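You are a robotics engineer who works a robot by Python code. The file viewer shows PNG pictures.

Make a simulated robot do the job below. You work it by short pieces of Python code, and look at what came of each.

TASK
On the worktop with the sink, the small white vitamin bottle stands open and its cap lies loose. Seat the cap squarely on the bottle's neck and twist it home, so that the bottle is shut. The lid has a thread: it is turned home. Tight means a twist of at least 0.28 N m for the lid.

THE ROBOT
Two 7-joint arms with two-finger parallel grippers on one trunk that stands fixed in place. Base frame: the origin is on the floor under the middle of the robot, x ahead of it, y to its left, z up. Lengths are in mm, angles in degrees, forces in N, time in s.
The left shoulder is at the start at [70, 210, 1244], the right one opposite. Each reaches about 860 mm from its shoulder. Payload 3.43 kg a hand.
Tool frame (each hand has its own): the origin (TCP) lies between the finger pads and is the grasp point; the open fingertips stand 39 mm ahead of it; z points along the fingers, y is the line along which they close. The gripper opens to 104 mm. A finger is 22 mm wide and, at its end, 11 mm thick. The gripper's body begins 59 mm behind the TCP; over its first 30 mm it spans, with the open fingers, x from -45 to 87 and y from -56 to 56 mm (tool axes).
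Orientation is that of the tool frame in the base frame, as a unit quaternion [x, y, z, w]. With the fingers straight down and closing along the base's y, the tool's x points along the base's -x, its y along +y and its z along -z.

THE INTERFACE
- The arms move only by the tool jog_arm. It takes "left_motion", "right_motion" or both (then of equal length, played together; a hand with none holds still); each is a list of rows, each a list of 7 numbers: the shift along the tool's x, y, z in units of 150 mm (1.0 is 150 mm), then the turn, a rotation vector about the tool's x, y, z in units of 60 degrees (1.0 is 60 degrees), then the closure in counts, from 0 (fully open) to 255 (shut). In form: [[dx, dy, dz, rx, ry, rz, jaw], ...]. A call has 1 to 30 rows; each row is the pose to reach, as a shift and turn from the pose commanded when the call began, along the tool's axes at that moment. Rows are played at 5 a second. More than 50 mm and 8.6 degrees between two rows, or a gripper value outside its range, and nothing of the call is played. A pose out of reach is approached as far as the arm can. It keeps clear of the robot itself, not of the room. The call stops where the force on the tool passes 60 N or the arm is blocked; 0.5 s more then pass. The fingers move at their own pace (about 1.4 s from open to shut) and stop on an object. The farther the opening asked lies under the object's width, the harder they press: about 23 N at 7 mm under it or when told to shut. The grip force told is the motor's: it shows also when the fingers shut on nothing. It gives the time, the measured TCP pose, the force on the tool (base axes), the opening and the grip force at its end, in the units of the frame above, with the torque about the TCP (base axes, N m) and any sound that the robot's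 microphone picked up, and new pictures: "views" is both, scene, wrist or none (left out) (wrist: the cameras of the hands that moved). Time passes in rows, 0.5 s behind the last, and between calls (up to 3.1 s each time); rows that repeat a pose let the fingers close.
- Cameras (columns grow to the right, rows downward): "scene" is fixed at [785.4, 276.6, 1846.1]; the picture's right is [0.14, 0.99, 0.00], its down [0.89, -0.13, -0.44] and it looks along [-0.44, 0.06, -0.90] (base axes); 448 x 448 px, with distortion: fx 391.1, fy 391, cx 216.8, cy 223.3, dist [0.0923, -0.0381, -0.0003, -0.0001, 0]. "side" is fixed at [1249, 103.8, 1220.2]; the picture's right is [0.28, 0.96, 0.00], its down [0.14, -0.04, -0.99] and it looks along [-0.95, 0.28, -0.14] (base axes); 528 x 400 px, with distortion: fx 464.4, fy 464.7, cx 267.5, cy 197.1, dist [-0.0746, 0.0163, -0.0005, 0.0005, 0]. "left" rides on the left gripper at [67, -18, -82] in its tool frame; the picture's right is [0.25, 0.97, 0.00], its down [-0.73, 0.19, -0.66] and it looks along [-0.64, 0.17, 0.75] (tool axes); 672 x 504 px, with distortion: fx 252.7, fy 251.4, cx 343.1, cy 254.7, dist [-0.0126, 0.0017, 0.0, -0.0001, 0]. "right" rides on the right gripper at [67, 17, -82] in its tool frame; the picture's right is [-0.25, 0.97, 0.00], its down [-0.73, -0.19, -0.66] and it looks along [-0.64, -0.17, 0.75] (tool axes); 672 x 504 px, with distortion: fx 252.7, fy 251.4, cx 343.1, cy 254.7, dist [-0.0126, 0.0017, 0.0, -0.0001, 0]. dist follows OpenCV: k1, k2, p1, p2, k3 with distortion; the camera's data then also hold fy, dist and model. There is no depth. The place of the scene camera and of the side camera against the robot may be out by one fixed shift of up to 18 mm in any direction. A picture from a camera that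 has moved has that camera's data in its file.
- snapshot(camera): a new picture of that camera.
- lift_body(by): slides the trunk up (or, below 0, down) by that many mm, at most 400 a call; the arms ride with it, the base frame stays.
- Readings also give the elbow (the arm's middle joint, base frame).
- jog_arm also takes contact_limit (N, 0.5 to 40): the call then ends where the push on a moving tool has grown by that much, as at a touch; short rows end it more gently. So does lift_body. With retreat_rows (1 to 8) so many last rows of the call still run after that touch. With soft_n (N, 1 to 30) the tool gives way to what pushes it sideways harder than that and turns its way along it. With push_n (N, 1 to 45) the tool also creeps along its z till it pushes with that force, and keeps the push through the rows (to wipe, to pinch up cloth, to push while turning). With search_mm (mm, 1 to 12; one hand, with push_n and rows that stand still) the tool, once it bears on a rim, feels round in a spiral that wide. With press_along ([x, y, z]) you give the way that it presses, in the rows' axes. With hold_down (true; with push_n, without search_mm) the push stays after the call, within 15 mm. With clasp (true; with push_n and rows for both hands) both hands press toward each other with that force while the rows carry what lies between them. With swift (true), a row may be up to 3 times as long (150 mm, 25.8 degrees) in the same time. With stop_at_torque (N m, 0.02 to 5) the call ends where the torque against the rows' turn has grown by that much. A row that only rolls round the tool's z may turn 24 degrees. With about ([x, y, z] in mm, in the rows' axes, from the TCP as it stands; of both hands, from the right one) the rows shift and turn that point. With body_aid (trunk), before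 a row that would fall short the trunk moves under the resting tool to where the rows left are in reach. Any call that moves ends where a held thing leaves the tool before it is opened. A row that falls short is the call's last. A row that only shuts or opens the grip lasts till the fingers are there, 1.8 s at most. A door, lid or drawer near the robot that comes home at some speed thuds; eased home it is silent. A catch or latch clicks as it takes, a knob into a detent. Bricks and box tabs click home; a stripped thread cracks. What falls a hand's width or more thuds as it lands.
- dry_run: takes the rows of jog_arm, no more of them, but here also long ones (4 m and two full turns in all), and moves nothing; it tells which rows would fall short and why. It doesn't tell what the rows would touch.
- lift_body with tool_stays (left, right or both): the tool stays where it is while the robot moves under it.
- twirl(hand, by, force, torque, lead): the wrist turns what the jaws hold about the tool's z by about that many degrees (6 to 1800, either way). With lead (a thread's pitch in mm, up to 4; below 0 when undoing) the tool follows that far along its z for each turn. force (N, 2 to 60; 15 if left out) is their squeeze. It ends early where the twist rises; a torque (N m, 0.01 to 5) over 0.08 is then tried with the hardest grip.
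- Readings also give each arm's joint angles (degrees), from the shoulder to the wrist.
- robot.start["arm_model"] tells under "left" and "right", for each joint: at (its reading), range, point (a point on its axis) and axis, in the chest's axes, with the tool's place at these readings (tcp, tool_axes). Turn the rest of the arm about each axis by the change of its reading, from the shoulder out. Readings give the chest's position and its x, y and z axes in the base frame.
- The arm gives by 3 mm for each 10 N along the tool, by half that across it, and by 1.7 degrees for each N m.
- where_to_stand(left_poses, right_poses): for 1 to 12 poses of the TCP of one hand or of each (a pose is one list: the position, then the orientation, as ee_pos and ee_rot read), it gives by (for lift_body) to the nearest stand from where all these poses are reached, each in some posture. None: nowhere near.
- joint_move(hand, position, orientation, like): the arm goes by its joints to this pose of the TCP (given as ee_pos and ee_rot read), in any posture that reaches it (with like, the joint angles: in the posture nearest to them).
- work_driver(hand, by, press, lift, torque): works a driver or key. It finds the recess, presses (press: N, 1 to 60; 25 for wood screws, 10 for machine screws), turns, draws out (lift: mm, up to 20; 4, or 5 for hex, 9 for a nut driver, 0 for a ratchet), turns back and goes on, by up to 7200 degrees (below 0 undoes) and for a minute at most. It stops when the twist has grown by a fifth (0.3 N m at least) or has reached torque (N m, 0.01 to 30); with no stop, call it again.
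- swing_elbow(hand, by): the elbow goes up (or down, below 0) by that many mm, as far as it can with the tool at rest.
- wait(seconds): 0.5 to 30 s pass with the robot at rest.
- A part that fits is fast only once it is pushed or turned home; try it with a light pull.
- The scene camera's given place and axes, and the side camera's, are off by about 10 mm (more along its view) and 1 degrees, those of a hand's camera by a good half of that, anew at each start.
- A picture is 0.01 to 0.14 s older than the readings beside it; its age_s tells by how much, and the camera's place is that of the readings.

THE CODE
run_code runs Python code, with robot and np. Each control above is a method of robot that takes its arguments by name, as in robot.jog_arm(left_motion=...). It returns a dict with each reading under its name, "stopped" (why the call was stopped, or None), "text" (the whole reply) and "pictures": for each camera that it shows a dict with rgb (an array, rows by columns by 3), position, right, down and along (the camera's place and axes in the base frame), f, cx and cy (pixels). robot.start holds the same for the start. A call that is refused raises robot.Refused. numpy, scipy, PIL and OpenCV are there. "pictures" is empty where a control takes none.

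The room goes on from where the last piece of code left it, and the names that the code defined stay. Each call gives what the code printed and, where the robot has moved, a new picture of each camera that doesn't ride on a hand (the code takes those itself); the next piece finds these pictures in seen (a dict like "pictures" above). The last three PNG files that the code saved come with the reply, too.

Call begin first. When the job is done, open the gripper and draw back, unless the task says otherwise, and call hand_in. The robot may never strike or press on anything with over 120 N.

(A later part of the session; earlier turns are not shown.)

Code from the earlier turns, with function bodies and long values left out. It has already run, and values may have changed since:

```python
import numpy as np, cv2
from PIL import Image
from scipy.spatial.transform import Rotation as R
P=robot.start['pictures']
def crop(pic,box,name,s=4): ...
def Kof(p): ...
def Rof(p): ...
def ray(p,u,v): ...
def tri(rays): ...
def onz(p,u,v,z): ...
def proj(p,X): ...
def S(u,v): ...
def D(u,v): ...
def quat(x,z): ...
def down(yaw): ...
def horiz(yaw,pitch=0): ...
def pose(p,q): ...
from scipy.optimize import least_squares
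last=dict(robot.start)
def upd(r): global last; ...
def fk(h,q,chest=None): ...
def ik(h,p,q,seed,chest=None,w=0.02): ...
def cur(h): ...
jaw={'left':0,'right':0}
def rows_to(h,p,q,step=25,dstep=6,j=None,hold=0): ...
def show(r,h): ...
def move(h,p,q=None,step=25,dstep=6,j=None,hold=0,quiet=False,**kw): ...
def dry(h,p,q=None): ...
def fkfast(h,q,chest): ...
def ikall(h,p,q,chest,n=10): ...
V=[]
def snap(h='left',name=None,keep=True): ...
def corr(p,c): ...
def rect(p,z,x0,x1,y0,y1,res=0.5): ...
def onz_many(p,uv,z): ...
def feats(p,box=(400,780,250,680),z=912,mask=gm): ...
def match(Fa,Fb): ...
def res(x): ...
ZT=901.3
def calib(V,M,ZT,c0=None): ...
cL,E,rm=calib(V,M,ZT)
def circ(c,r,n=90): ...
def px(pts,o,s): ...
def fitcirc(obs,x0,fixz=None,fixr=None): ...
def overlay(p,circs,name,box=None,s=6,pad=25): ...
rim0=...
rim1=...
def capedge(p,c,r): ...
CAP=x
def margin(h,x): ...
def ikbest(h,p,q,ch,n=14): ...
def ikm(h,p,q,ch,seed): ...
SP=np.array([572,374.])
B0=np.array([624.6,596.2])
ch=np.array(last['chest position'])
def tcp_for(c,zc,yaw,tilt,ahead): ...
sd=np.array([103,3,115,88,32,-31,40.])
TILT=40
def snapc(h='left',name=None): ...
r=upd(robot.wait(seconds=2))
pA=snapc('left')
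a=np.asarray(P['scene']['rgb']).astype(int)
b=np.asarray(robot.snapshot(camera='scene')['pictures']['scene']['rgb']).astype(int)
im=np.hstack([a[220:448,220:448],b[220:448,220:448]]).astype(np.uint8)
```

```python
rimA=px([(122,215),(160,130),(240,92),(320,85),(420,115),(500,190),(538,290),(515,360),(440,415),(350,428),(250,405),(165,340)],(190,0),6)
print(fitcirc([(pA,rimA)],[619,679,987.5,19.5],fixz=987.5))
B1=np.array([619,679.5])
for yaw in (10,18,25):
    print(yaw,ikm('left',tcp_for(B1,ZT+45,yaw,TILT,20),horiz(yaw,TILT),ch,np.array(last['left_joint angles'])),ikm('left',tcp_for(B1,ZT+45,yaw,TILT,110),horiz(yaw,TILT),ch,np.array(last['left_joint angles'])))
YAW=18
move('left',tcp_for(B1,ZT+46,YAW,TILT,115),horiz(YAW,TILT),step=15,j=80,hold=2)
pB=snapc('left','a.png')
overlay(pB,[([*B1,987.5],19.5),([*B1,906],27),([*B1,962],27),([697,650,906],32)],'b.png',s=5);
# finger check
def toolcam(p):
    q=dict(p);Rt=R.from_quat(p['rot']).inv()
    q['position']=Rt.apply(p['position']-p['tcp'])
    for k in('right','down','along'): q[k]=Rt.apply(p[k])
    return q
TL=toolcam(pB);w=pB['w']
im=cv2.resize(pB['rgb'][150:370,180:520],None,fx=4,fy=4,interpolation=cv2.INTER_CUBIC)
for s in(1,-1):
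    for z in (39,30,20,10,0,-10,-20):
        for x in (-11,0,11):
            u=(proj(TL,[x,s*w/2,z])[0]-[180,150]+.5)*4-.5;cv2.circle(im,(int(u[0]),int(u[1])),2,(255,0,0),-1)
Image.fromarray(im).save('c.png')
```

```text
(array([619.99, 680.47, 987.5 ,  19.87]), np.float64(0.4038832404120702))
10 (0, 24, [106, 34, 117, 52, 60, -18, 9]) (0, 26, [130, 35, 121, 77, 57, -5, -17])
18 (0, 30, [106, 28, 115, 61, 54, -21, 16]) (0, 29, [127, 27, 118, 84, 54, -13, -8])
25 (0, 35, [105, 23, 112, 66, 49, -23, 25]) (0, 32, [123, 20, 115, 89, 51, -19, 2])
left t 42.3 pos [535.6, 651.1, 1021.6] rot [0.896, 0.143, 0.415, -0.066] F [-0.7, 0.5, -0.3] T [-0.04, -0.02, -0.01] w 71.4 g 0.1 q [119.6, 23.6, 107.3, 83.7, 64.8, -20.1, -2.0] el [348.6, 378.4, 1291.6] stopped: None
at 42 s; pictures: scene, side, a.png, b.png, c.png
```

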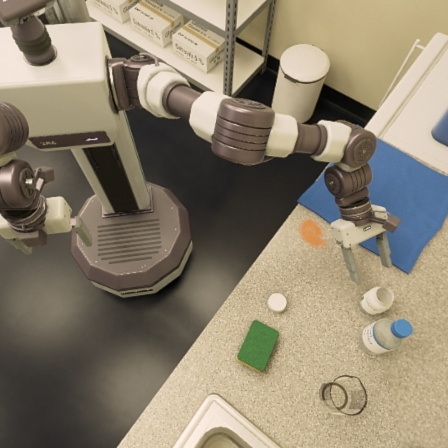

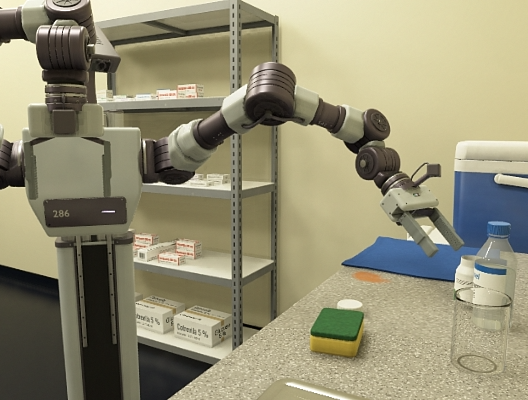

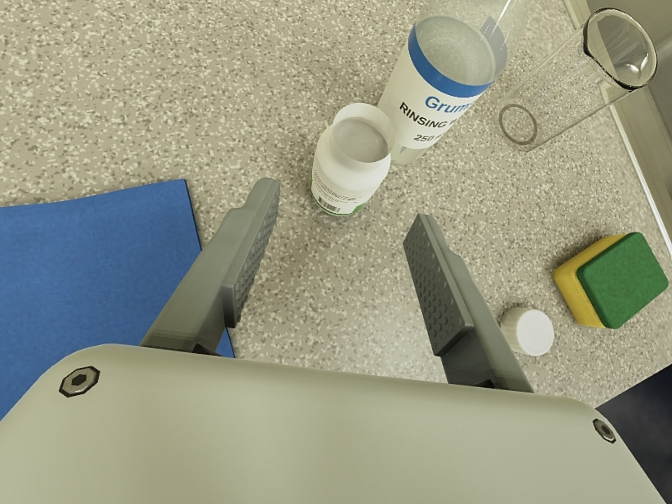

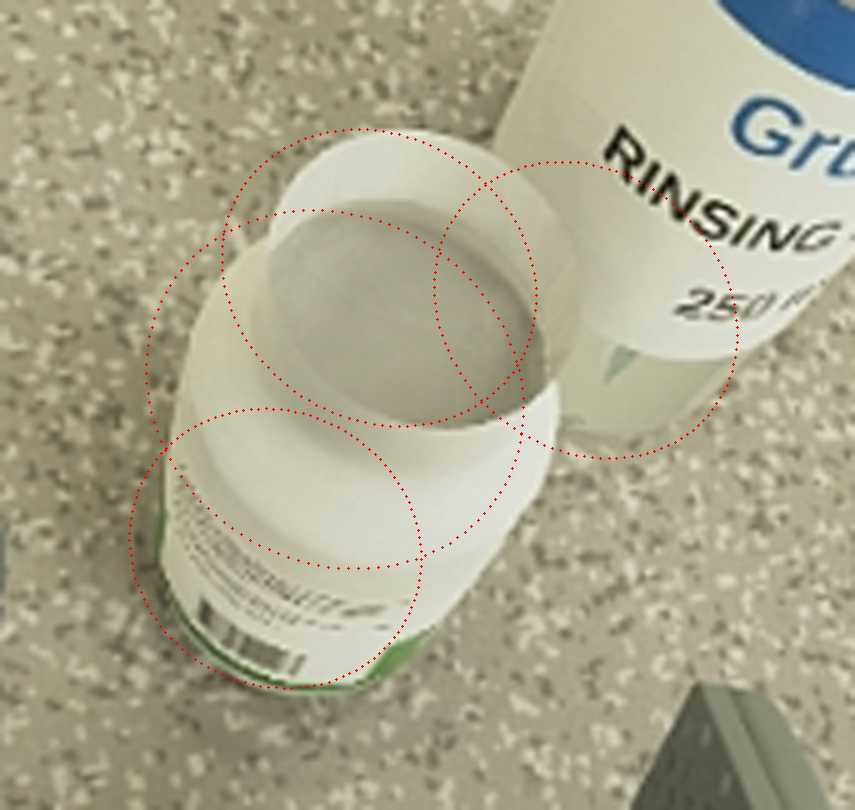

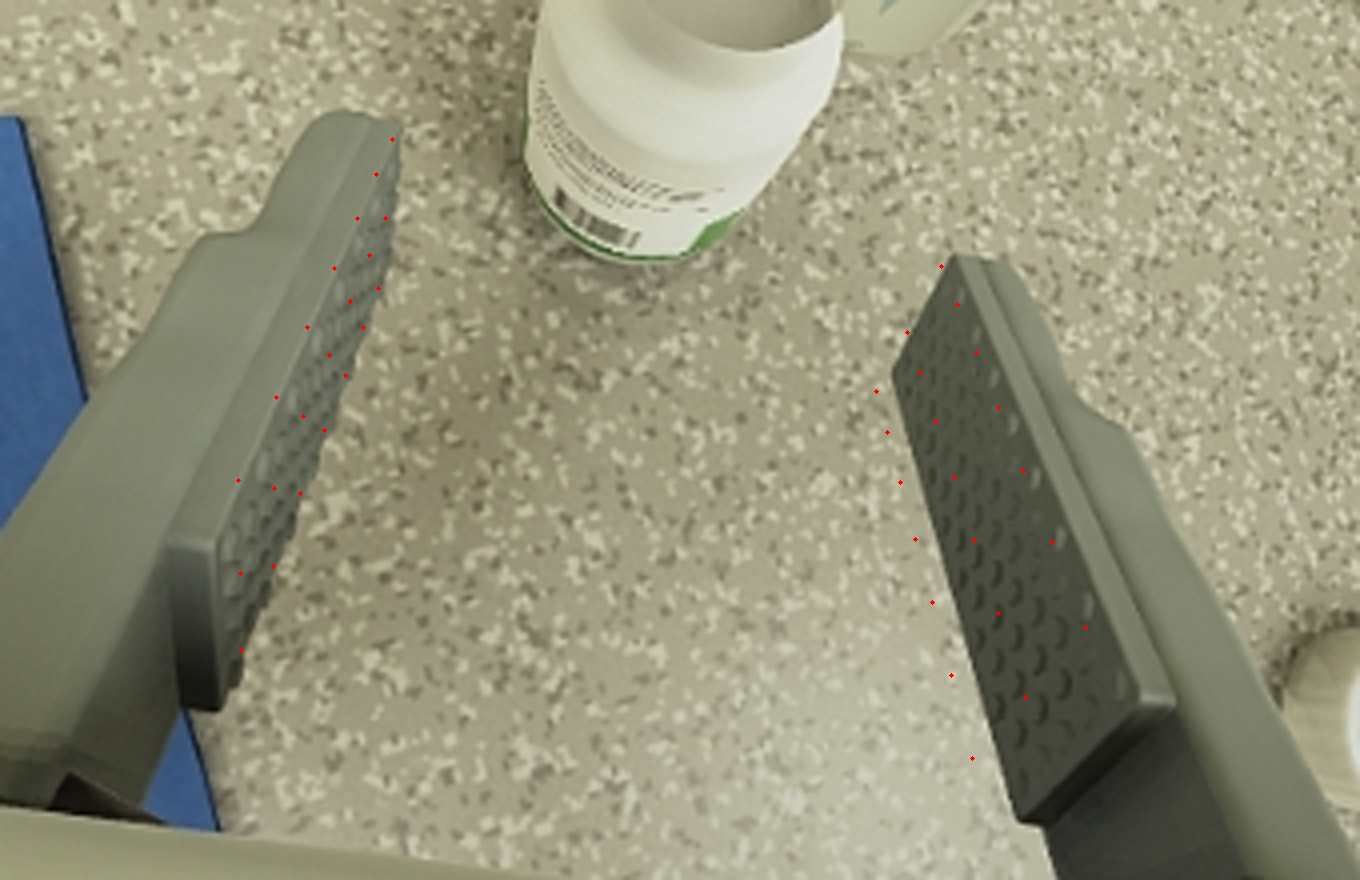

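```python
print([(i,p['w']) for i,p in enumerate(V)])
crop(V[6],(160,150,520,370),'a.png',4)
crop(V[8],(180,150,520,370),'b.png',4)
crop(V[9],(180,150,520,370),'c.png',4)
```

```text
[(0, 104.2), (1, 104.2), (2, 104.2), (3, 104.2), (4, 104.2), (5, 104.2), (6, 104.2), (7, 50.7), (8, 51.0), (9, 83.3), (10, 83.3), (11, 71.4)]
at 42 s; pictures: a.png, b.png, c.png
```

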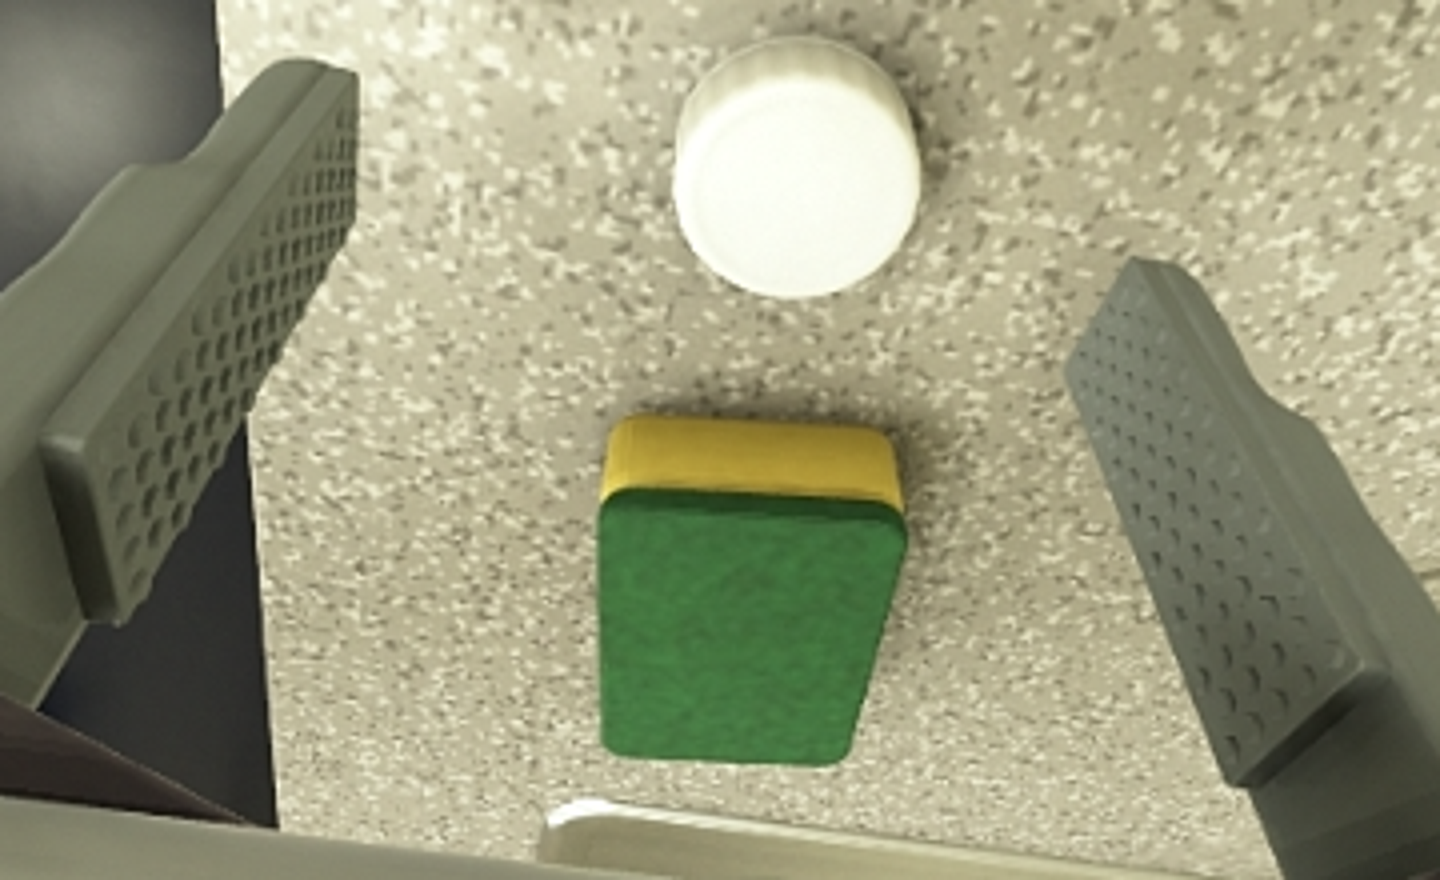

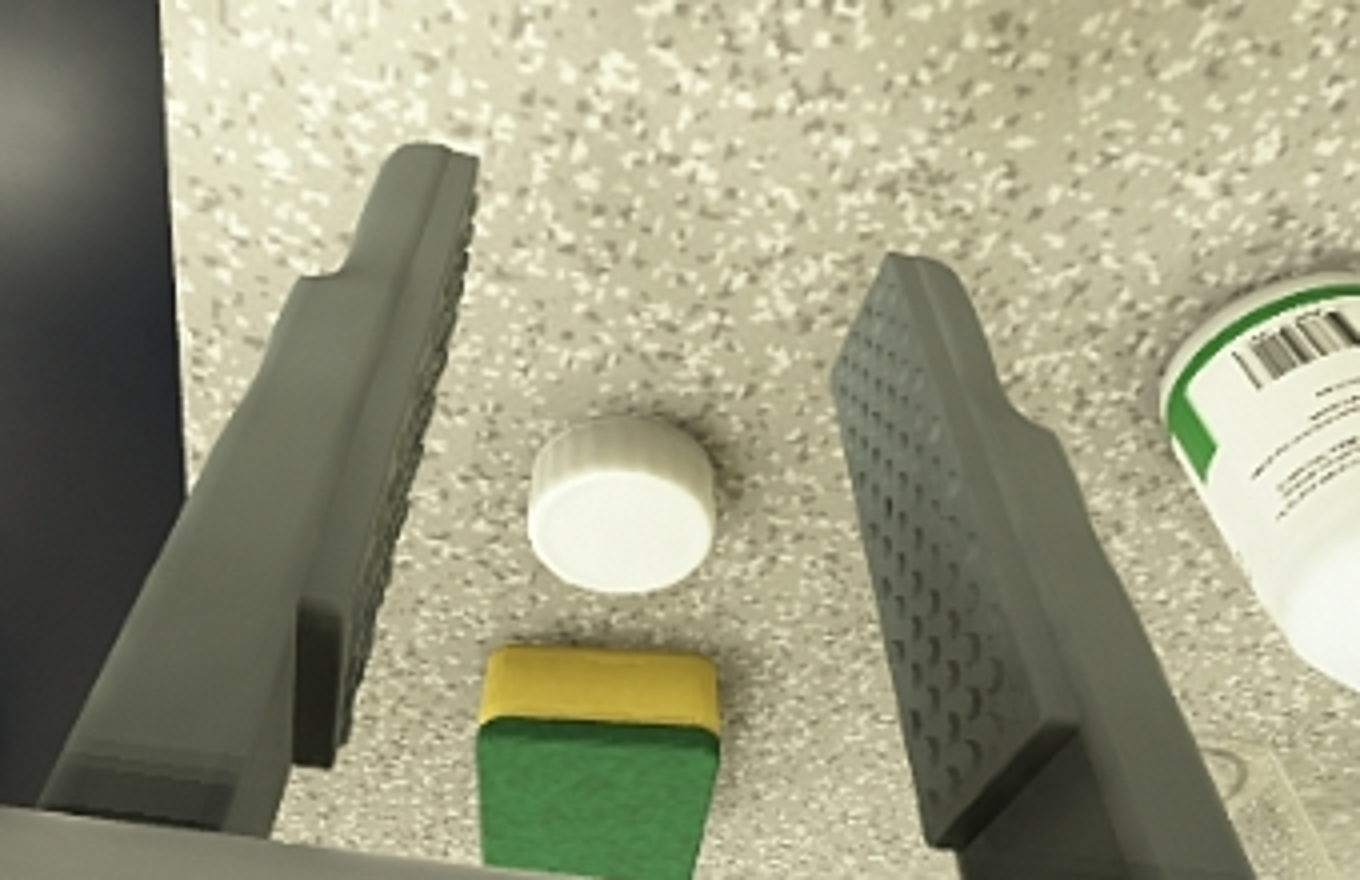

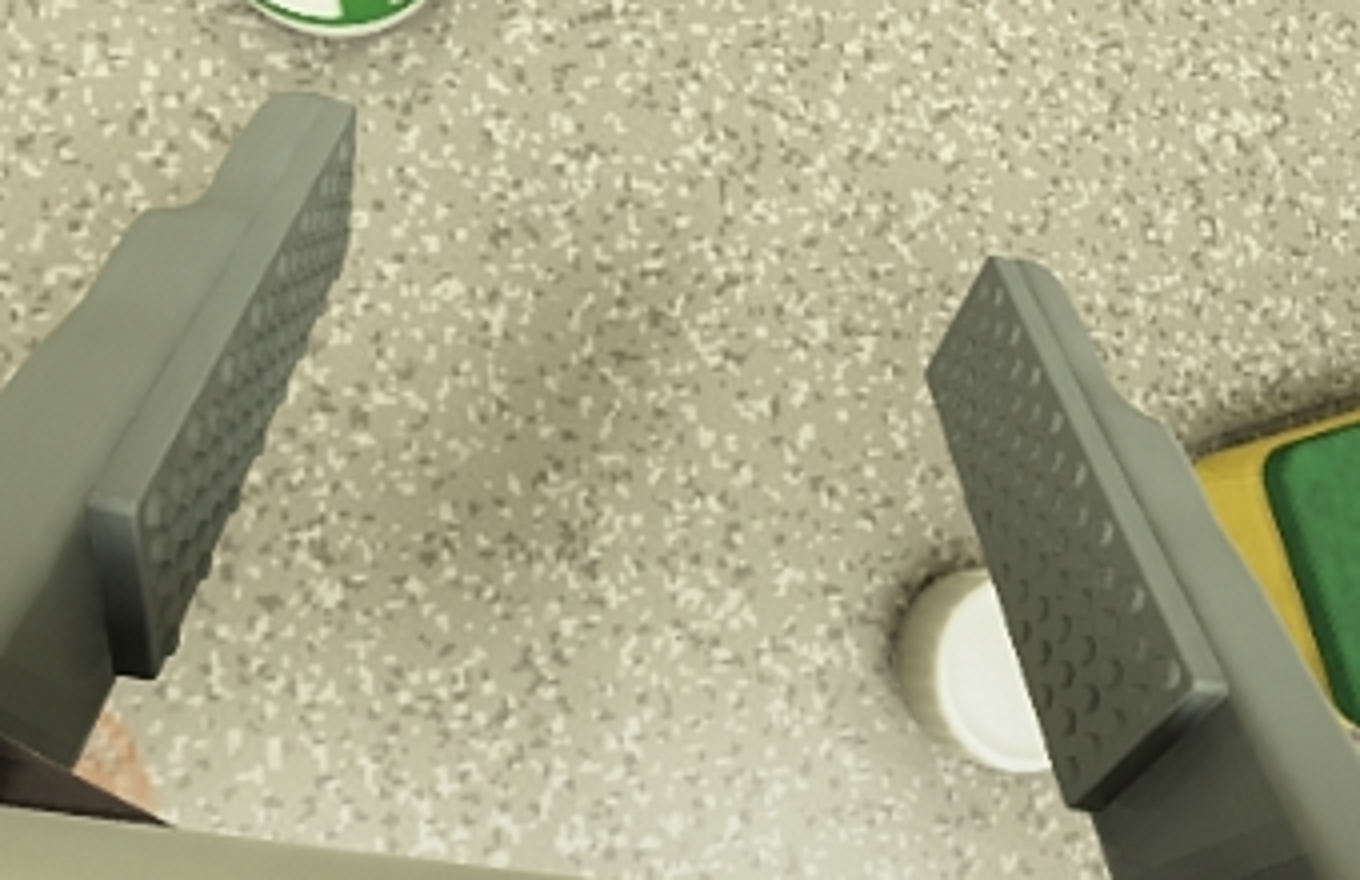

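```python
FC=[]
def addfc(w,o,L,Rr):
    for s,dd in((-1,L),(1,Rr)):
        for k,uv in dd.items(): FC.append((w,s,k,px([uv],o,4)[0]))
addfc(104.2,(160,150),dict(tn=(359,72),tf=(357,218),bn=(86,443),bf=(115,625)),dict(tn=(1133,257),tf=(1063,372),bn=(1364,664),bf=(1232,786)))
addfc(51,(180,150),dict(tn=(479,157),bn=(341,607),bf=(333,768)),dict(tn=(888,252),tf=(830,378),bn=(1045,722),bf=(930,848)))
addfc(83.3,(180,150),dict(tn=(356,106),tf=(351,247),bn=(140,506),bf=(155,680)),dict(tn=(992,257),tf=(925,374),bn=(1196,688),bf=(1067,808)))
addfc(71.4,(180,150),dict(tn=(398,123),bn=(217,543),bf=(224,707)),dict(tn=(951,256),tf=(891,374),bn=(1143,703),bf=(1017,820)))
TL0=dict(toolcam(V[0]))
for k in('position','right','down','along'):
    TL0[k]=np.mean([toolcam(p)[k] for p in V],0); print(k,TL0[k],np.std([toolcam(p)[k] for p in V],0))
def fres(c,hw,zb,g,dz=0):
    T=corr(TL0,c)
    X=[[hw if k[1]=='n' else -hw,s*(w/2+g),(39 if k[0]=='t' else zb)+dz*(104-w)/53] for w,s,k,uv in FC]
    return (proj(T,X)-np.array([f[3] for f in FC])).ravel()
s=least_squares(lambda x:np.r_[fres(x[:6],*x[6:])/.5,x[:3]/5,x[3:6]/.6],np.r_[np.zeros(6),11,-28,0,0]);print(s.x,np.sqrt(np.mean(s.fun**2))*.5,corr(TL0,s.x[:6])['position'])
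print(np.sqrt(np.diag(np.linalg.inv(s.jac.T@s.jac))))
F=[feats(p,box=(400,800,250,800),z=ZT) for p in V]
M={}
for i in range(len(V)):
    for j in range(i):
        m=match(F[i],F[j])
        if m is not None: M[i,j]=m
print({k:len(m[0]) for k,m in M.items()})
n=len(V)
def res(x):
    c=x[:6];e=x[10:].reshape(n,6);zt=x[9]
    Q=[corr(V[i],c+e[i]) for i in range(n)]
    out=[c[:3]/5,c[3:]/.6,(e[:,:3]/1.).ravel(),(e[:,3:]/.2).ravel(),fres(c,*x[6:9])/.5]
    for (i,j),(a,b) in M.items():
        X=onz_many(Q[i],a[:25],zt); out.append((proj(Q[j],X)-b[:25]).ravel()/0.6)
    return np.concatenate(out)
s2=least_squares(res,np.r_[s.x[:9],ZT,np.zeros(6*n)],loss='soft_l1',max_nfev=30)
print(s2.x[:10],np.sqrt(np.mean(s2.fun**2)),np.sqrt(np.mean(fres(s2.x[:6],*s2.x[6:9])**2)),corr(TL0,s2.x[:6])['position'])
E2=s2.x[10:].reshape(n,6)
for i in range(n): print(i,Rof(V[i]).T@E2[i,:3],Rof(V[i]).T@E2[i,3:])
```

```text
position [ 66.63 -16.86 -81.75] [0.64 0.85 0.89]
right [0.25 0.97 0.  ] [0. 0. 0.]
down [-0.73  0.19 -0.66] [0. 0. 0.]
along [-0.64  0.17  0.75] [0. 0. 0.]
[ -2.36  -0.75  -4.25   0.5   -0.09  -0.02  10.58 -30.59   1.05  -9.61] 0.6022379764043081 [ 69.28 -19.99 -84.47]
[0.2  0.29 0.55 0.11 0.09 0.05 0.07 0.33 0.17 0.12]
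{(1, 0): 120, (2, 0): 120, (2, 1): 120, (3, 0): 120, (3, 1): 120, (3, 2): 120, (4, 0): 120, (4, 1): 120, (4, 2): 120, (4, 3): 120, (5, 0): 120, (5, 1): 120, (5, 2): 120, (5, 3): 120, (5, 4): 120, (6, 0): 120, (6, 1): 120, (6, 2): 120, (6, 3): 120, (6, 4): 120, (6, 5): 120, (7, 0): 120, (7, 1): 120, (7, 2): 120, (7, 3): 120, (7, 4): 120, (7, 5): 76, (7, 6): 120, (8, 0): 120, (8, 1): 120, (8, 2): 120, (8, 3): 120, (8, 4): 120, (8, 5): 107, (8, 6): 120, (8, 7): 120, (9, 0): 120, (9, 1): 120, (9, 2): 120, (9, 3): 120, (9, 4): 120, (9, 5): 120, (9, 6): 120, (9, 7): 120, (9, 8): 120, (10, 0): 120, (10, 1): 120, (10, 2): 120, (10, 3): 120, (10, 4): 120, (10, 5): 120, (10, 6): 120, (10, 7): 120, (10, 8): 120, (10, 9): 120, (11, 0): 120, (11, 1): 120, (11, 2): 120, (11, 3): 120, (11, 4): 120, (11, 5): 120, (11, 6): 120, (11, 7): 120, (11, 8): 120, (11, 9): 120, (11, 10): 120}
[ -2.56  -1.9  -12.05   0.33  -0.09  -0.14  11.27 -36.22   4.18 912.13] 1.3746958827325855 5.041702844326949 [ 75.02 -21.69 -89.6 ]
0 [ 1.78 -1.03  2.07] [-0.09 -0.06 -0.02]
1 [1.75 0.44 1.02] [-0.04 -0.08 -0.08]
2 [ 0.21 -3.07  2.07] [-0.15 -0.13  0.03]
3 [-3.16 -3.13  1.72] [-0.1   0.07  0.03]
4 [-6.06 -0.83  1.69] [0.04 0.01 0.07]
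5 [ 0.44 -4.82  1.17] [-0.12  0.   -0.01]
6 [ 2.77 -0.38  0.75] [-0.02 -0.11  0.03]
7 [ 0.74 -0.   -0.36] [-0.08  0.01 -0.02]
8 [ 0.88  1.78 -0.26] [-0.01 -0.07 -0.01]
9 [-0.41  1.91 -0.7 ] [0.27 0.13 0.04]
10 [-0.29  1.93 -0.81] [0.26 0.15 0.05]
11 [-3.47  3.9  -0.72] [0.3  0.02 0.04]
at 42 s; pictures: none, as the robot has not moved
```

```python
WS=[104.2,83.3,71.4,51]
def fres(c,hw,zb,g,d1,d2,d3):
    T=corr(TL0,c);dz=dict(zip(WS,[0,d1,d2,d3]))
    X=[[hw if k[1]=='n' else -hw,s*(w/2+g),(39 if k[0]=='t' else zb)+dz[w]] for w,s,k,uv in FC]
    return (proj(T,X)-np.array([f[3] for f in FC])).ravel()
s=least_squares(lambda x:np.r_[fres(x[:6],*x[6:])/.5,x[:3]/5,x[3:6]/.6],np.r_[np.zeros(6),11,-28,0,0,0,0]);print(s.x,np.sqrt(np.mean(s.fun**2))*.5,corr(TL0,s.x[:6])['position'])
def res(x):
    c=x[:6];e=x[13:].reshape(n,6);zt=x[12]
    Q=[corr(V[i],c+e[i]) for i in range(n)]
    out=[c[:3]/5,c[3:]/.6,(e[:,:3]/1.).ravel(),(e[:,3:]/.2).ravel(),fres(c,*x[6:12])/.5]
    for (i,j),(a,b) in M.items():
        X=onz_many(Q[i],a[:25],zt); out.append((proj(Q[j],X)-b[:25]).ravel()/0.6)
    return np.concatenate(out)
s2=least_squares(res,np.r_[s.x[:12],910,np.zeros(6*n)],loss='soft_l1',max_nfev=30)
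print(s2.x[:13],np.sqrt(np.mean(s2.fun**2)),np.sqrt(np.mean(fres(s2.x[:6],*s2.x[6:12])**2)),corr(TL0,s2.x[:6])['position'])
E2=s2.x[13:].reshape(n,6)
for i in range(n): print(i,Rof(V[i]).T@E2[i,:3],Rof(V[i]).T@E2[i,3:])
```

```text
[ -2.37  -0.76  -4.31   0.5   -0.09  -0.02  10.59 -30.63   1.08  -3.69  -5.75  -9.66] 0.589415137792835 [ 69.32 -20.   -84.51]
[ -2.08  -1.19  -4.15   0.32  -0.24   0.02  10.65 -30.33   1.03  -3.8   -5.77  -9.77 909.82] 0.31045195701668493 0.643323398797473 [ 69.61 -19.79 -84.1 ]
0 [ 0.28  0.39 -0.32] [-0.07 -0.03 -0.01]
1 [-0.41 -0.12 -0.23] [-0.03 -0.06 -0.06]
2 [-0.15 -0.21  1.2 ] [-0.13 -0.14  0.04]
3 [-0.06  0.02  0.44] [-0.07  0.04  0.04]
4 [-0.64 -0.72  0.12] [ 0.04 -0.01  0.08]
5 [ 0.87 -0.35 -0.17] [-0.09 -0.01  0.01]
6 [0.29 0.4  0.11] [ 0.   -0.1   0.05]
7 [-0.12 -0.25  0.31] [-0.07  0.02 -0.01]
8 [ 0.02  1.5  -0.9 ] [ 0.   -0.06  0.  ]
9 [ 0.53 -0.15 -0.19] [ 0.13  0.04 -0.03]
10 [ 0.64 -0.14 -0.31] [ 0.12  0.05 -0.02]
11 [-1.62 -0.11 -0.16] [ 0.15 -0.04 -0.03]
at 42 s; pictures: none, as the robot has not moved
```

```python
cL=s2.x[:6].copy();ZT=910.2
def tipz(w): return 39-0.183*(104.2-w)
Q=[corr(V[i],cL+E2[i]) for i in range(n)]
x,e=fitcirc([(Q[i],capedge(Q[i],[580.7,451.5,927],21)) for i in range(7)],[580,451,927,21]);print('cap',x,e);CAP=x
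print('old bottle',fitcirc([(Q[0],rim0),(Q[1],rim1)],[624,596,997,19]))
pB=corr(V[11],cL)
C=np.vstack([proj(corr(V[11],np.array([-1.11,-6.32,1.98,.27,-.41,.23])),circ(c,r,120)) for c,r in [([*B1,987.5],19.5),([*B1,906],27),([*B1,962],27),([697,650,906],32)]]);o=(int(C[:,0].min()-25),int(C[:,1].min()-25));print(o)
rimB=px([(270,250),(300,172),(395,128),(500,155),(565,220),(583,300),(555,385),(460,430),(370,412),(295,345)],o,5)
x,e=fitcirc([(Q[10],rimA),(Q[11],rimB)],[619,679,997,19.5]);print('bottle',x,e)
ZR=x[2];RN=x[3]
x,e=fitcirc([(pB,rimB)],x,fixz=ZR);print(x,e);B1=x[:2]
overlay(pB,[([*B1,ZR],RN),([*B1,ZT+4],26.5),([*B1,ZT+60],26.5),([697,650,ZT+4],30)],'a.png',s=5);
overlay(Q[10],[([*B1,ZR],RN),([*B1,ZT+4],26.5),([*B1,ZT+60],26.5),([697,650,ZT+4],30)],'b.png',s=5);
for uv in [(203,0),(214,170),(229,350)]: print(onz(Q[6],*uv,ZT))
for uv in [(422,166),(510,88),(574,184),(496,237)]: print('sponge',onz(Q[5],*uv,940))
```

```text
cap [580.12 451.45 925.25  21.44] 1.295422714186079
old bottle (array([623.09, 596.07, 995.81,  19.25]), np.float64(0.6624543138953229))
(279, 77)
bottle [610.71 673.17 998.17  19.12] 0.37278866705674807
[612.27 673.   998.17  19.22] 0.2124305435132775
[453.85 433.94 910.2 ]
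[516.27 370.64 910.2 ]
[700.89 187.47 910.2 ]
sponge [613.08 388.22 940.  ]
sponge [651.07 438.31 940.  ]
sponge [729.13 385.03 940.  ]
sponge [694.73 332.7  940.  ]
at 42 s; pictures: a.png, b.png
```

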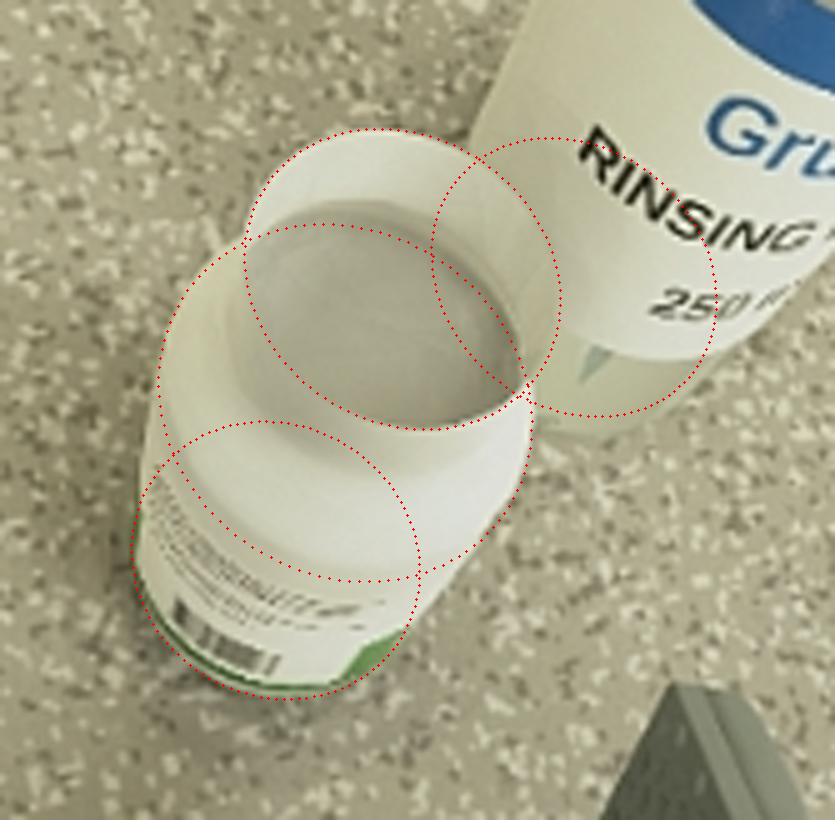

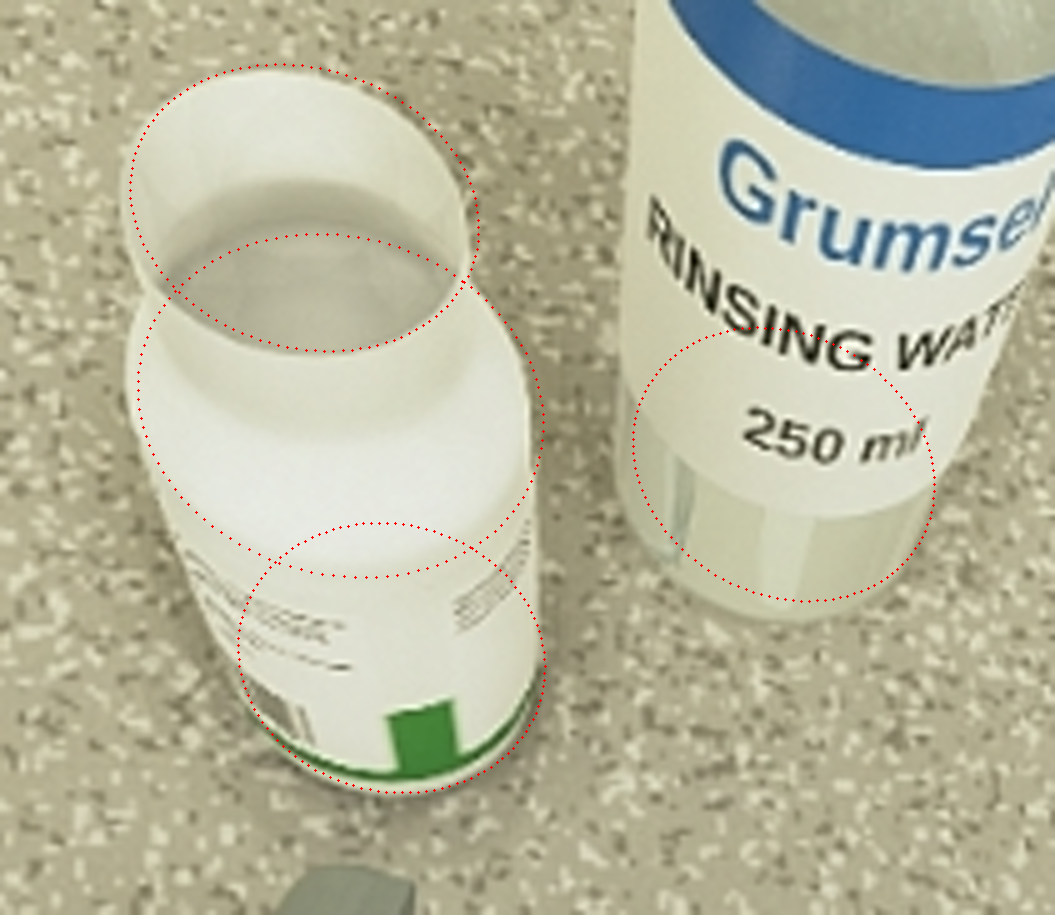

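```python
ZC=43;AH=12
move('left',tcp_for(B1,ZT+ZC,YAW,TILT,70),horiz(YAW,TILT),step=8,hold=2)
pC=snapc('left','a.png')
overlay(pC,[([*B1,ZR],RN),([*B1,ZT+4],26.3),([*B1,ZT+60],26.3)],'b.png',s=5);
```

```text
left t 43.8 pos [562.0, 656.1, 997.7] rot [0.894, 0.142, 0.42, -0.067] F [0.0, 0.3, -0.5] T [-0.02, 0.0, -0.02] w 71.4 g 0.1 q [115.7, 24.5, 111.1, 78.0, 60.3, -21.4, 2.7] el [354.9, 381.8, 1270.0] stopped: None
at 44 s; pictures: scene, side, a.png, b.png
```

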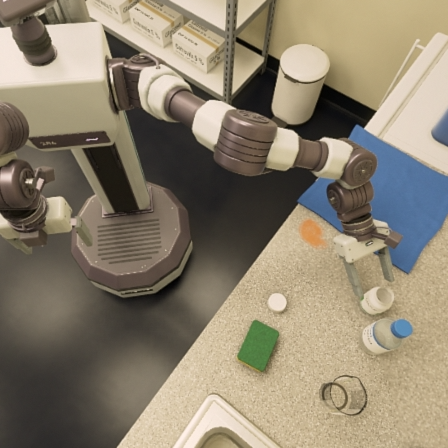

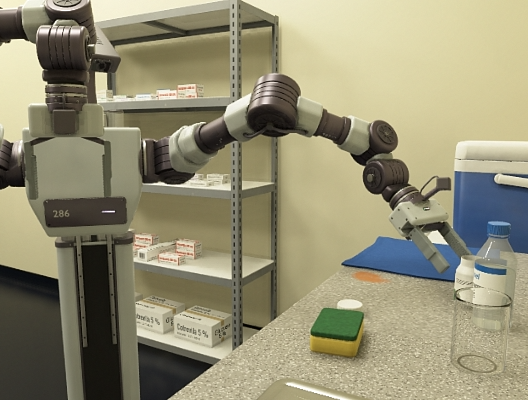

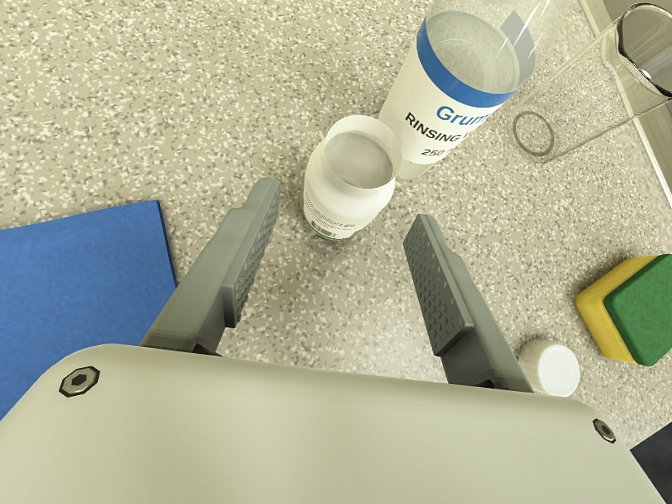

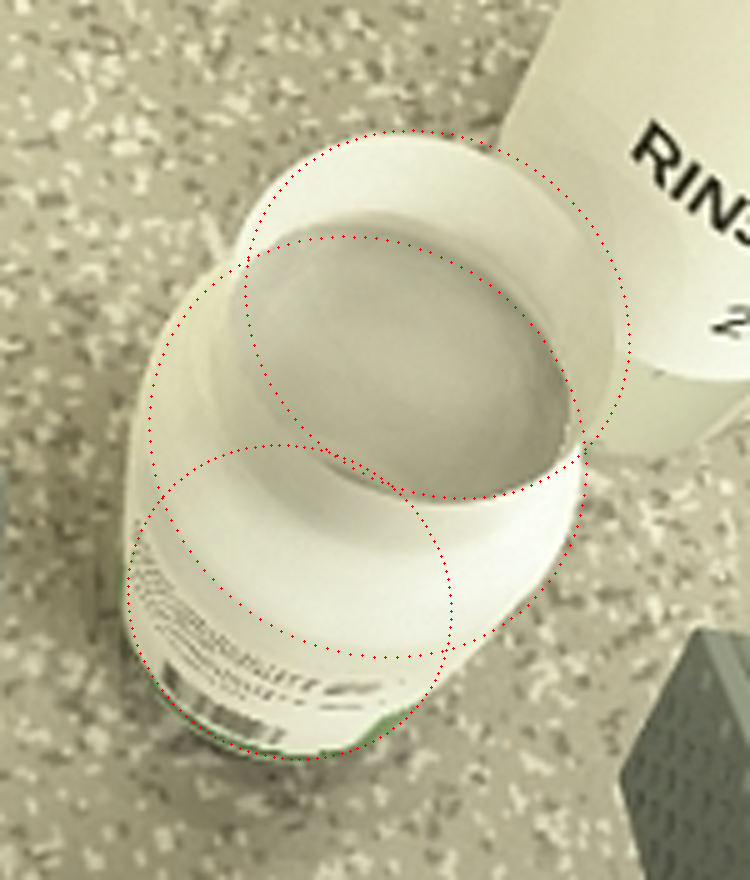

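```python
B1=B1+np.array([-.6,.8])
r=move('left',tcp_for(B1,ZT+ZC,YAW,TILT,AH),horiz(YAW,TILT),step=5,hold=2,contact_limit=4)
pC=snapc('left','a.png')
def grip(h,js,**kw):
    rows=[[0,0,0,0,0,0,int(j)] for j in js]
    r=upd(robot.jog_arm(**{h+'_motion':rows},**kw));jaw[h]=int(js[-1]);show(r,h);return r
if r['stopped'] is None:
    grip('left',[100,115,125,133,140,140,140])
    pC=snapc('left','b.png')
```

```text
left t 46.8 pos [602.1, 671.9, 961.7] rot [0.894, 0.143, 0.419, -0.066] F [-0.6, 0.1, 0.8] T [0.01, 0.01, -0.01] w 71.4 g 0.1 q [108.8, 27.8, 117.1, 64.6, 53.1, -19.5, 11.6] el [358.5, 400.3, 1228.5] stopped: None
left t 49.1 pos [603.0, 672.9, 961.4] rot [0.895, 0.145, 0.416, -0.065] F [0.6, 0.4, 0.2] T [0.03, 0.03, 0.02] w 50.9 g 11.2 q [108.9, 28.0, 117.1, 64.0, 53.2, -18.7, 12.1] el [358.4, 400.0, 1226.4] stopped: None
at 49 s; pictures: scene, side, a.png, b.png
```

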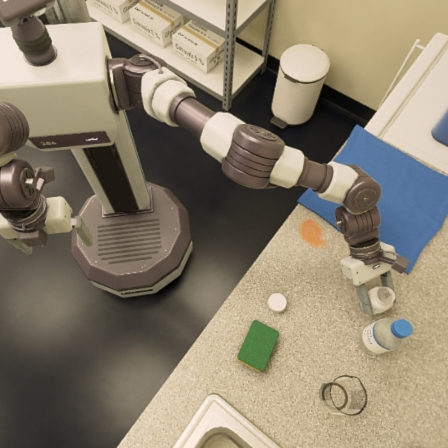

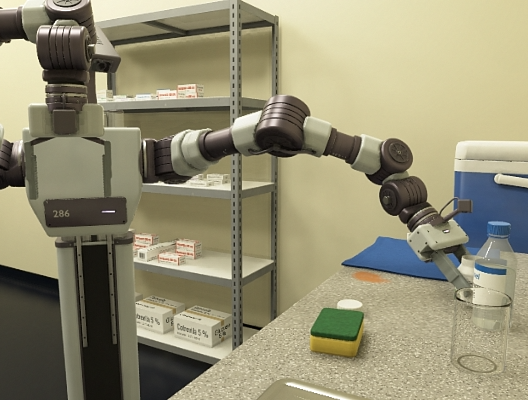

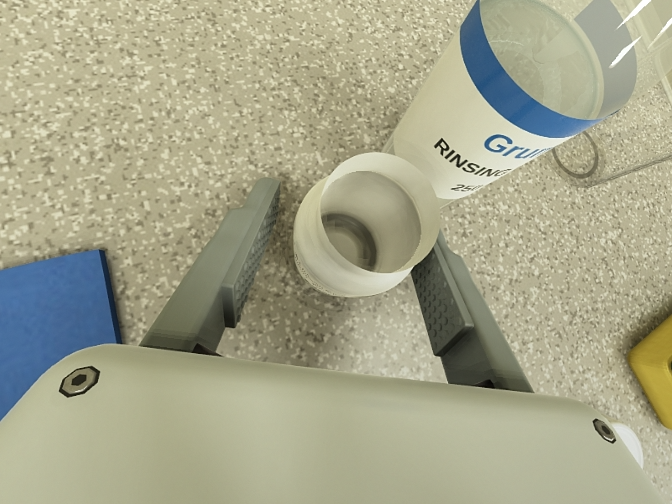

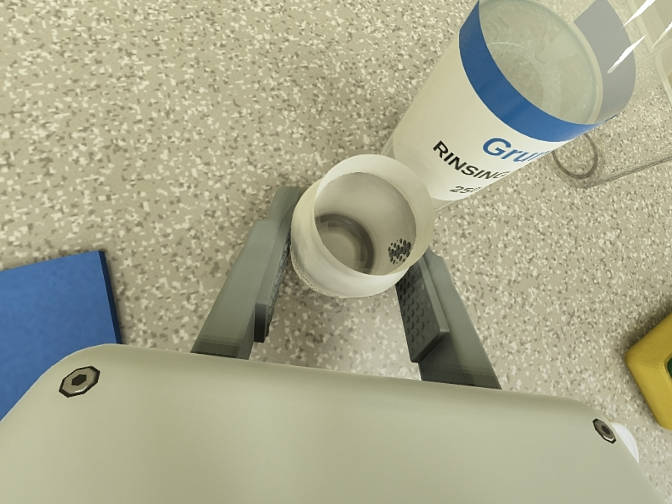

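```python
grip('left',[146,146])
PICK=cur('left')
move('left',tcp_for(B1+[-6,0],ZT+ZC+20,YAW,TILT,AH),horiz(YAW,TILT),step=6)
move('left',tcp_for([560,660],ZT+ZC+55,YAW,TILT,AH),horiz(YAW,TILT),step=12)
dry('left',tcp_for(SP,ZT+ZC+55,5,TILT,AH),horiz(5,TILT))
dry('left',tcp_for(SP,ZT+ZC,5,TILT,AH),horiz(5,TILT))
pC=snapc('left','a.png')
```

```text
left t 49.9 pos [602.3, 672.2, 959.8] rot [0.895, 0.143, 0.417, -0.067] F [0.5, 0.3, 0.2] T [0.01, -0.01, 0.01] w 50.9 g 17.6 q [108.9, 27.7, 116.9, 64.4, 53.1, -19.0, 11.7] el [361.1, 399.1, 1226.3] stopped: None
left t 51.2 pos [597.9, 671.4, 983.3] rot [0.896, 0.139, 0.416, -0.066] F [0.1, -0.8, 0.4] T [-0.03, 0.0, -0.01] w 50.9 g 17.6 q [111.4, 27.2, 114.6, 65.8, 55.5, -18.1, 10.6] el [357.2, 397.0, 1241.6] stopped: None
left t 52.9 pos [551.2, 656.0, 1014.8] rot [0.894, 0.145, 0.419, -0.066] F [-0.9, -0.2, -1.0] T [-0.04, -0.01, 0.0] w 50.9 g 17.9 q [118.4, 24.2, 109.3, 80.3, 62.2, -20.0, 0.8] el [349.9, 385.9, 1280.9] stopped: None
every row is in reach
every row is in reach
at 53 s; pictures: scene, side, a.png
```

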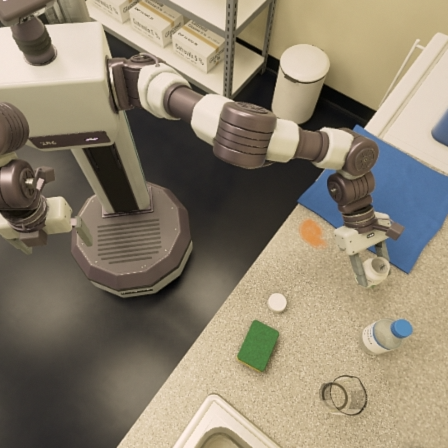

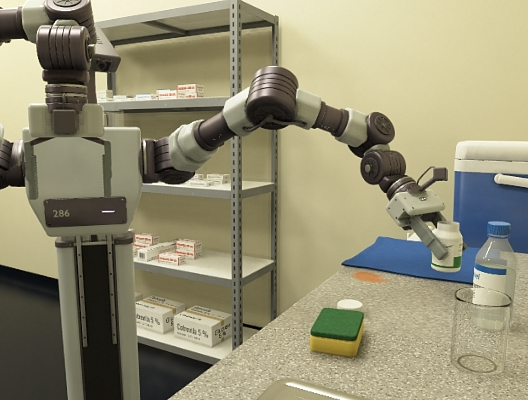

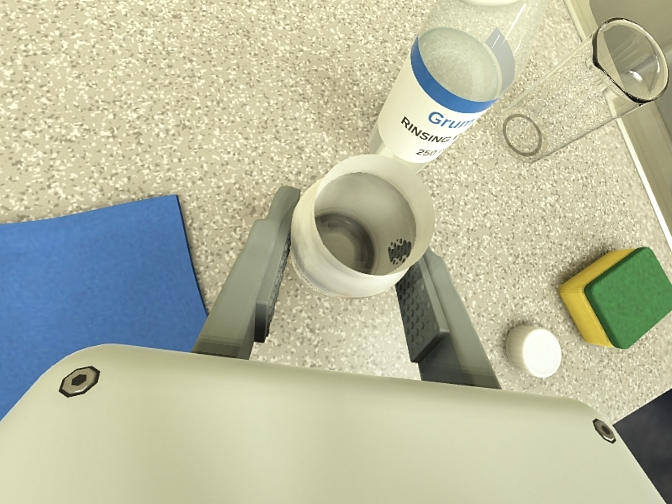

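```python
move('left',tcp_for(SP,ZT+ZC+55,5,TILT,AH),horiz(5,TILT),step=18,hold=2)
pD=snapc('left')
overlay(pD,[([*SP,ZT],26.3),(CAP[:3],21.4)],'a.png',s=2,box=(0,0,672,400));
```

```text
left t 56.7 pos [560.6, 373.5, 1017.8] rot [0.906, 0.04, 0.421, -0.017] F [0.2, 0.1, -0.7] T [0.0, 0.0, 0.03] w 50.9 g 18.2 q [122.2, -10.8, 116.0, 121.7, 69.9, -31.4, -15.4] el [374.7, 170.0, 1322.4] stopped: None
at 57 s; pictures: scene, side, a.png
```

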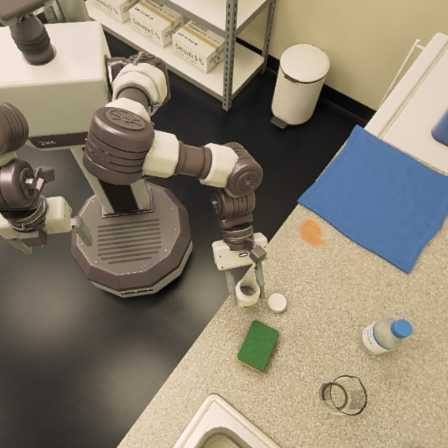

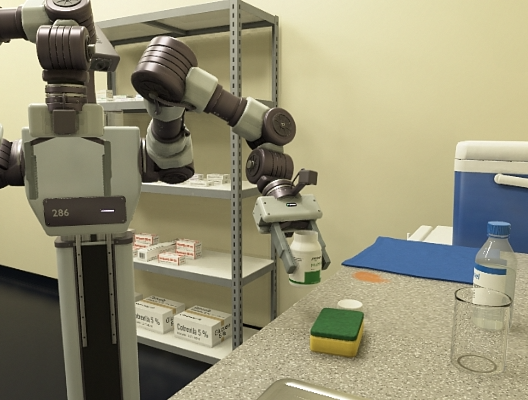

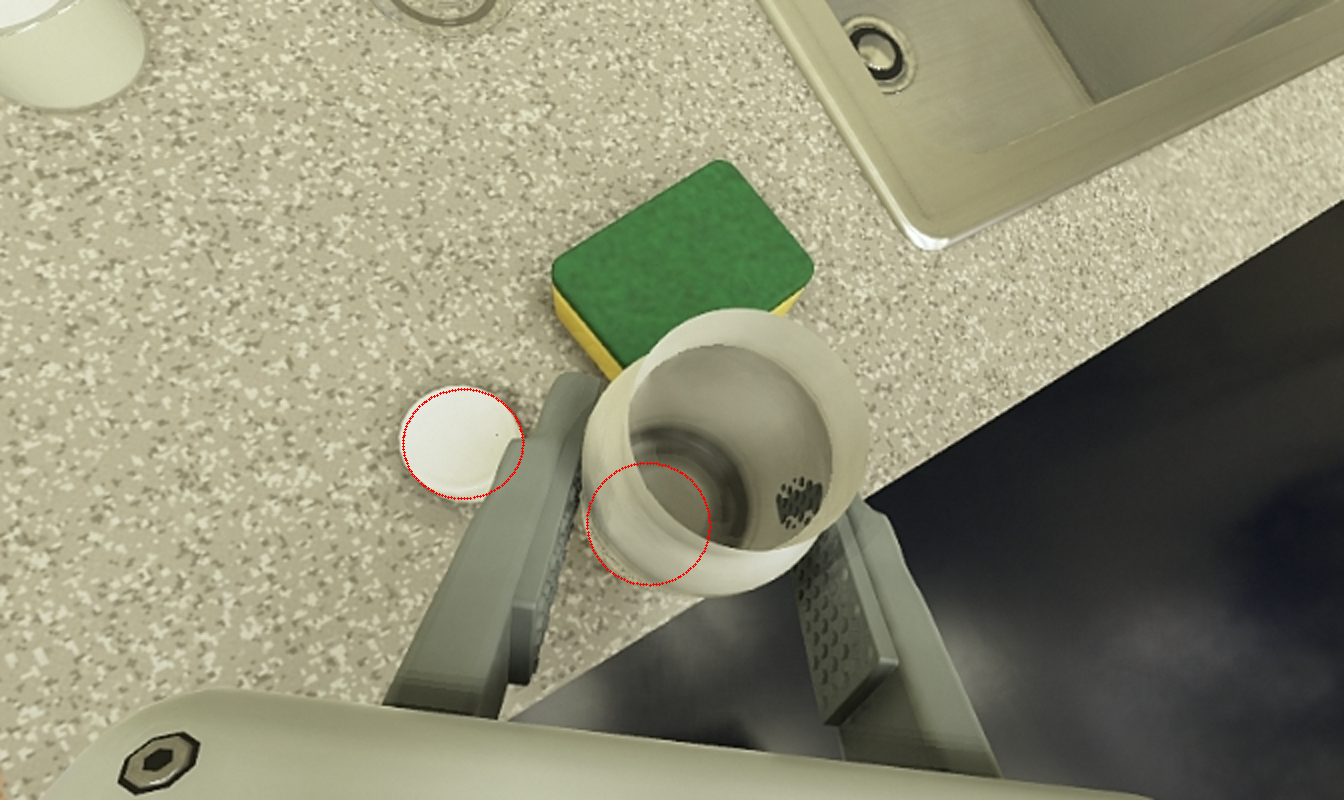

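```python
SP=np.array([573,375.])
move('left',tcp_for(SP,ZT+ZC+10,5,TILT,AH),horiz(5,TILT),step=8,hold=2,contact_limit=4)
r=move('left',tcp_for(SP,ZT+ZC-6,5,TILT,AH),horiz(5,TILT),step=1,contact_limit=3)
r=upd(robot.wait(seconds=.6));show(r,'left')
pD=snapc('left','a.png')
```

```text
left t 59.1 pos [563.6, 373.6, 969.5] rot [0.906, 0.04, 0.421, -0.017] F [0.0, 0.4, -0.7] T [0.0, -0.01, -0.01] w 50.9 g 17.9 q [116.0, -9.2, 119.0, 120.1, 69.0, -38.1, -15.7] el [394.5, 177.6, 1285.7] stopped: None
left t 62.2 pos [564.9, 374.1, 960.7] rot [0.905, 0.038, 0.422, -0.02] F [-0.8, 0.2, -0.2] T [-0.02, 0.03, -0.04] w 50.9 g 17.9 q [115.3, -8.9, 120.2, 119.8, 67.8, -39.2, -15.7] el [400.1, 179.6, 1282.9] stopped: stopped in row 13 (left hand): the force on the tool changed by as much as was asked; the commanded pose now lies on the row's line, as far along as the tool got
left t 62.8 pos [564.9, 374.1, 960.7] rot [0.905, 0.038, 0.422, -0.02] F [0.6, 0.4, 0.4] T [-0.02, 0.01, 0.01] w 50.9 g 17.9 q [115.3, -8.9, 120.2, 119.8, 67.8, -39.3, -15.7] el [400.7, 178.9, 1281.6] stopped: None
at 63 s; pictures: scene, side, a.png
```

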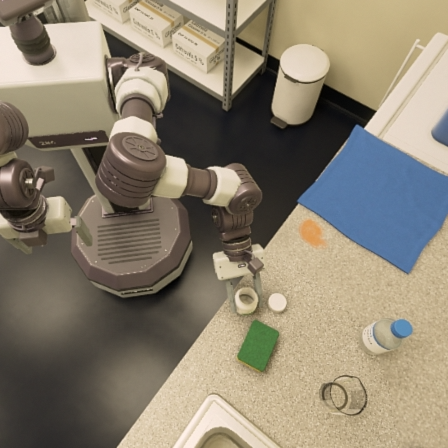

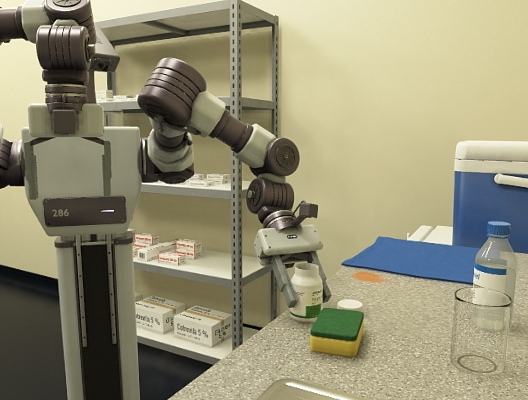

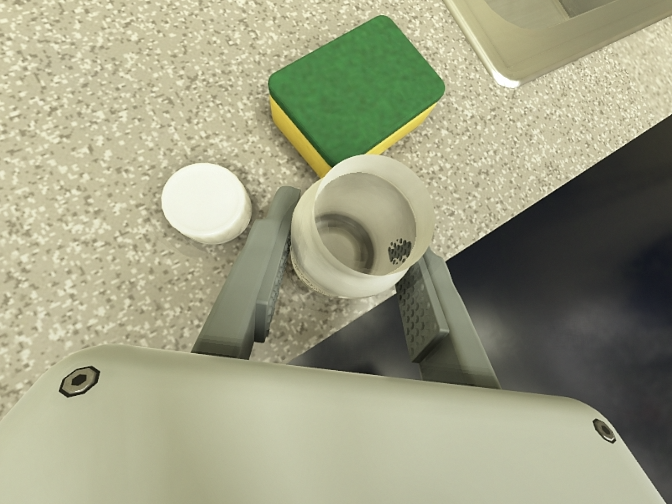

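```python
grip('left',[135,128,122,115,105,92,85,85])
p0,R0=cur('left')
move('left',p0+[-30,-2,95],horiz(5,TILT),step=8,hold=2)
pE=snapc('left','a.png')
```

```text
left t 65.0 pos [564.6, 374.0, 960.4] rot [0.905, 0.038, 0.423, -0.02] F [-0.3, 0.2, -0.7] T [0.0, -0.03, 0.01] w 69.1 g 0.1 q [115.2, -8.9, 120.2, 119.9, 67.8, -39.6, -15.8] el [400.7, 178.9, 1281.6] stopped: None
left t 68.2 pos [534.7, 372.6, 1056.5] rot [0.905, 0.038, 0.423, -0.02] F [0.7, -0.3, -0.7] T [-0.02, 0.0, -0.01] w 69.1 g 0.1 q [130.3, -10.5, 115.0, 127.2, 70.0, -25.5, -20.9] el [346.7, 170.5, 1367.1] stopped: None
at 68 s; pictures: scene, side, a.png
```

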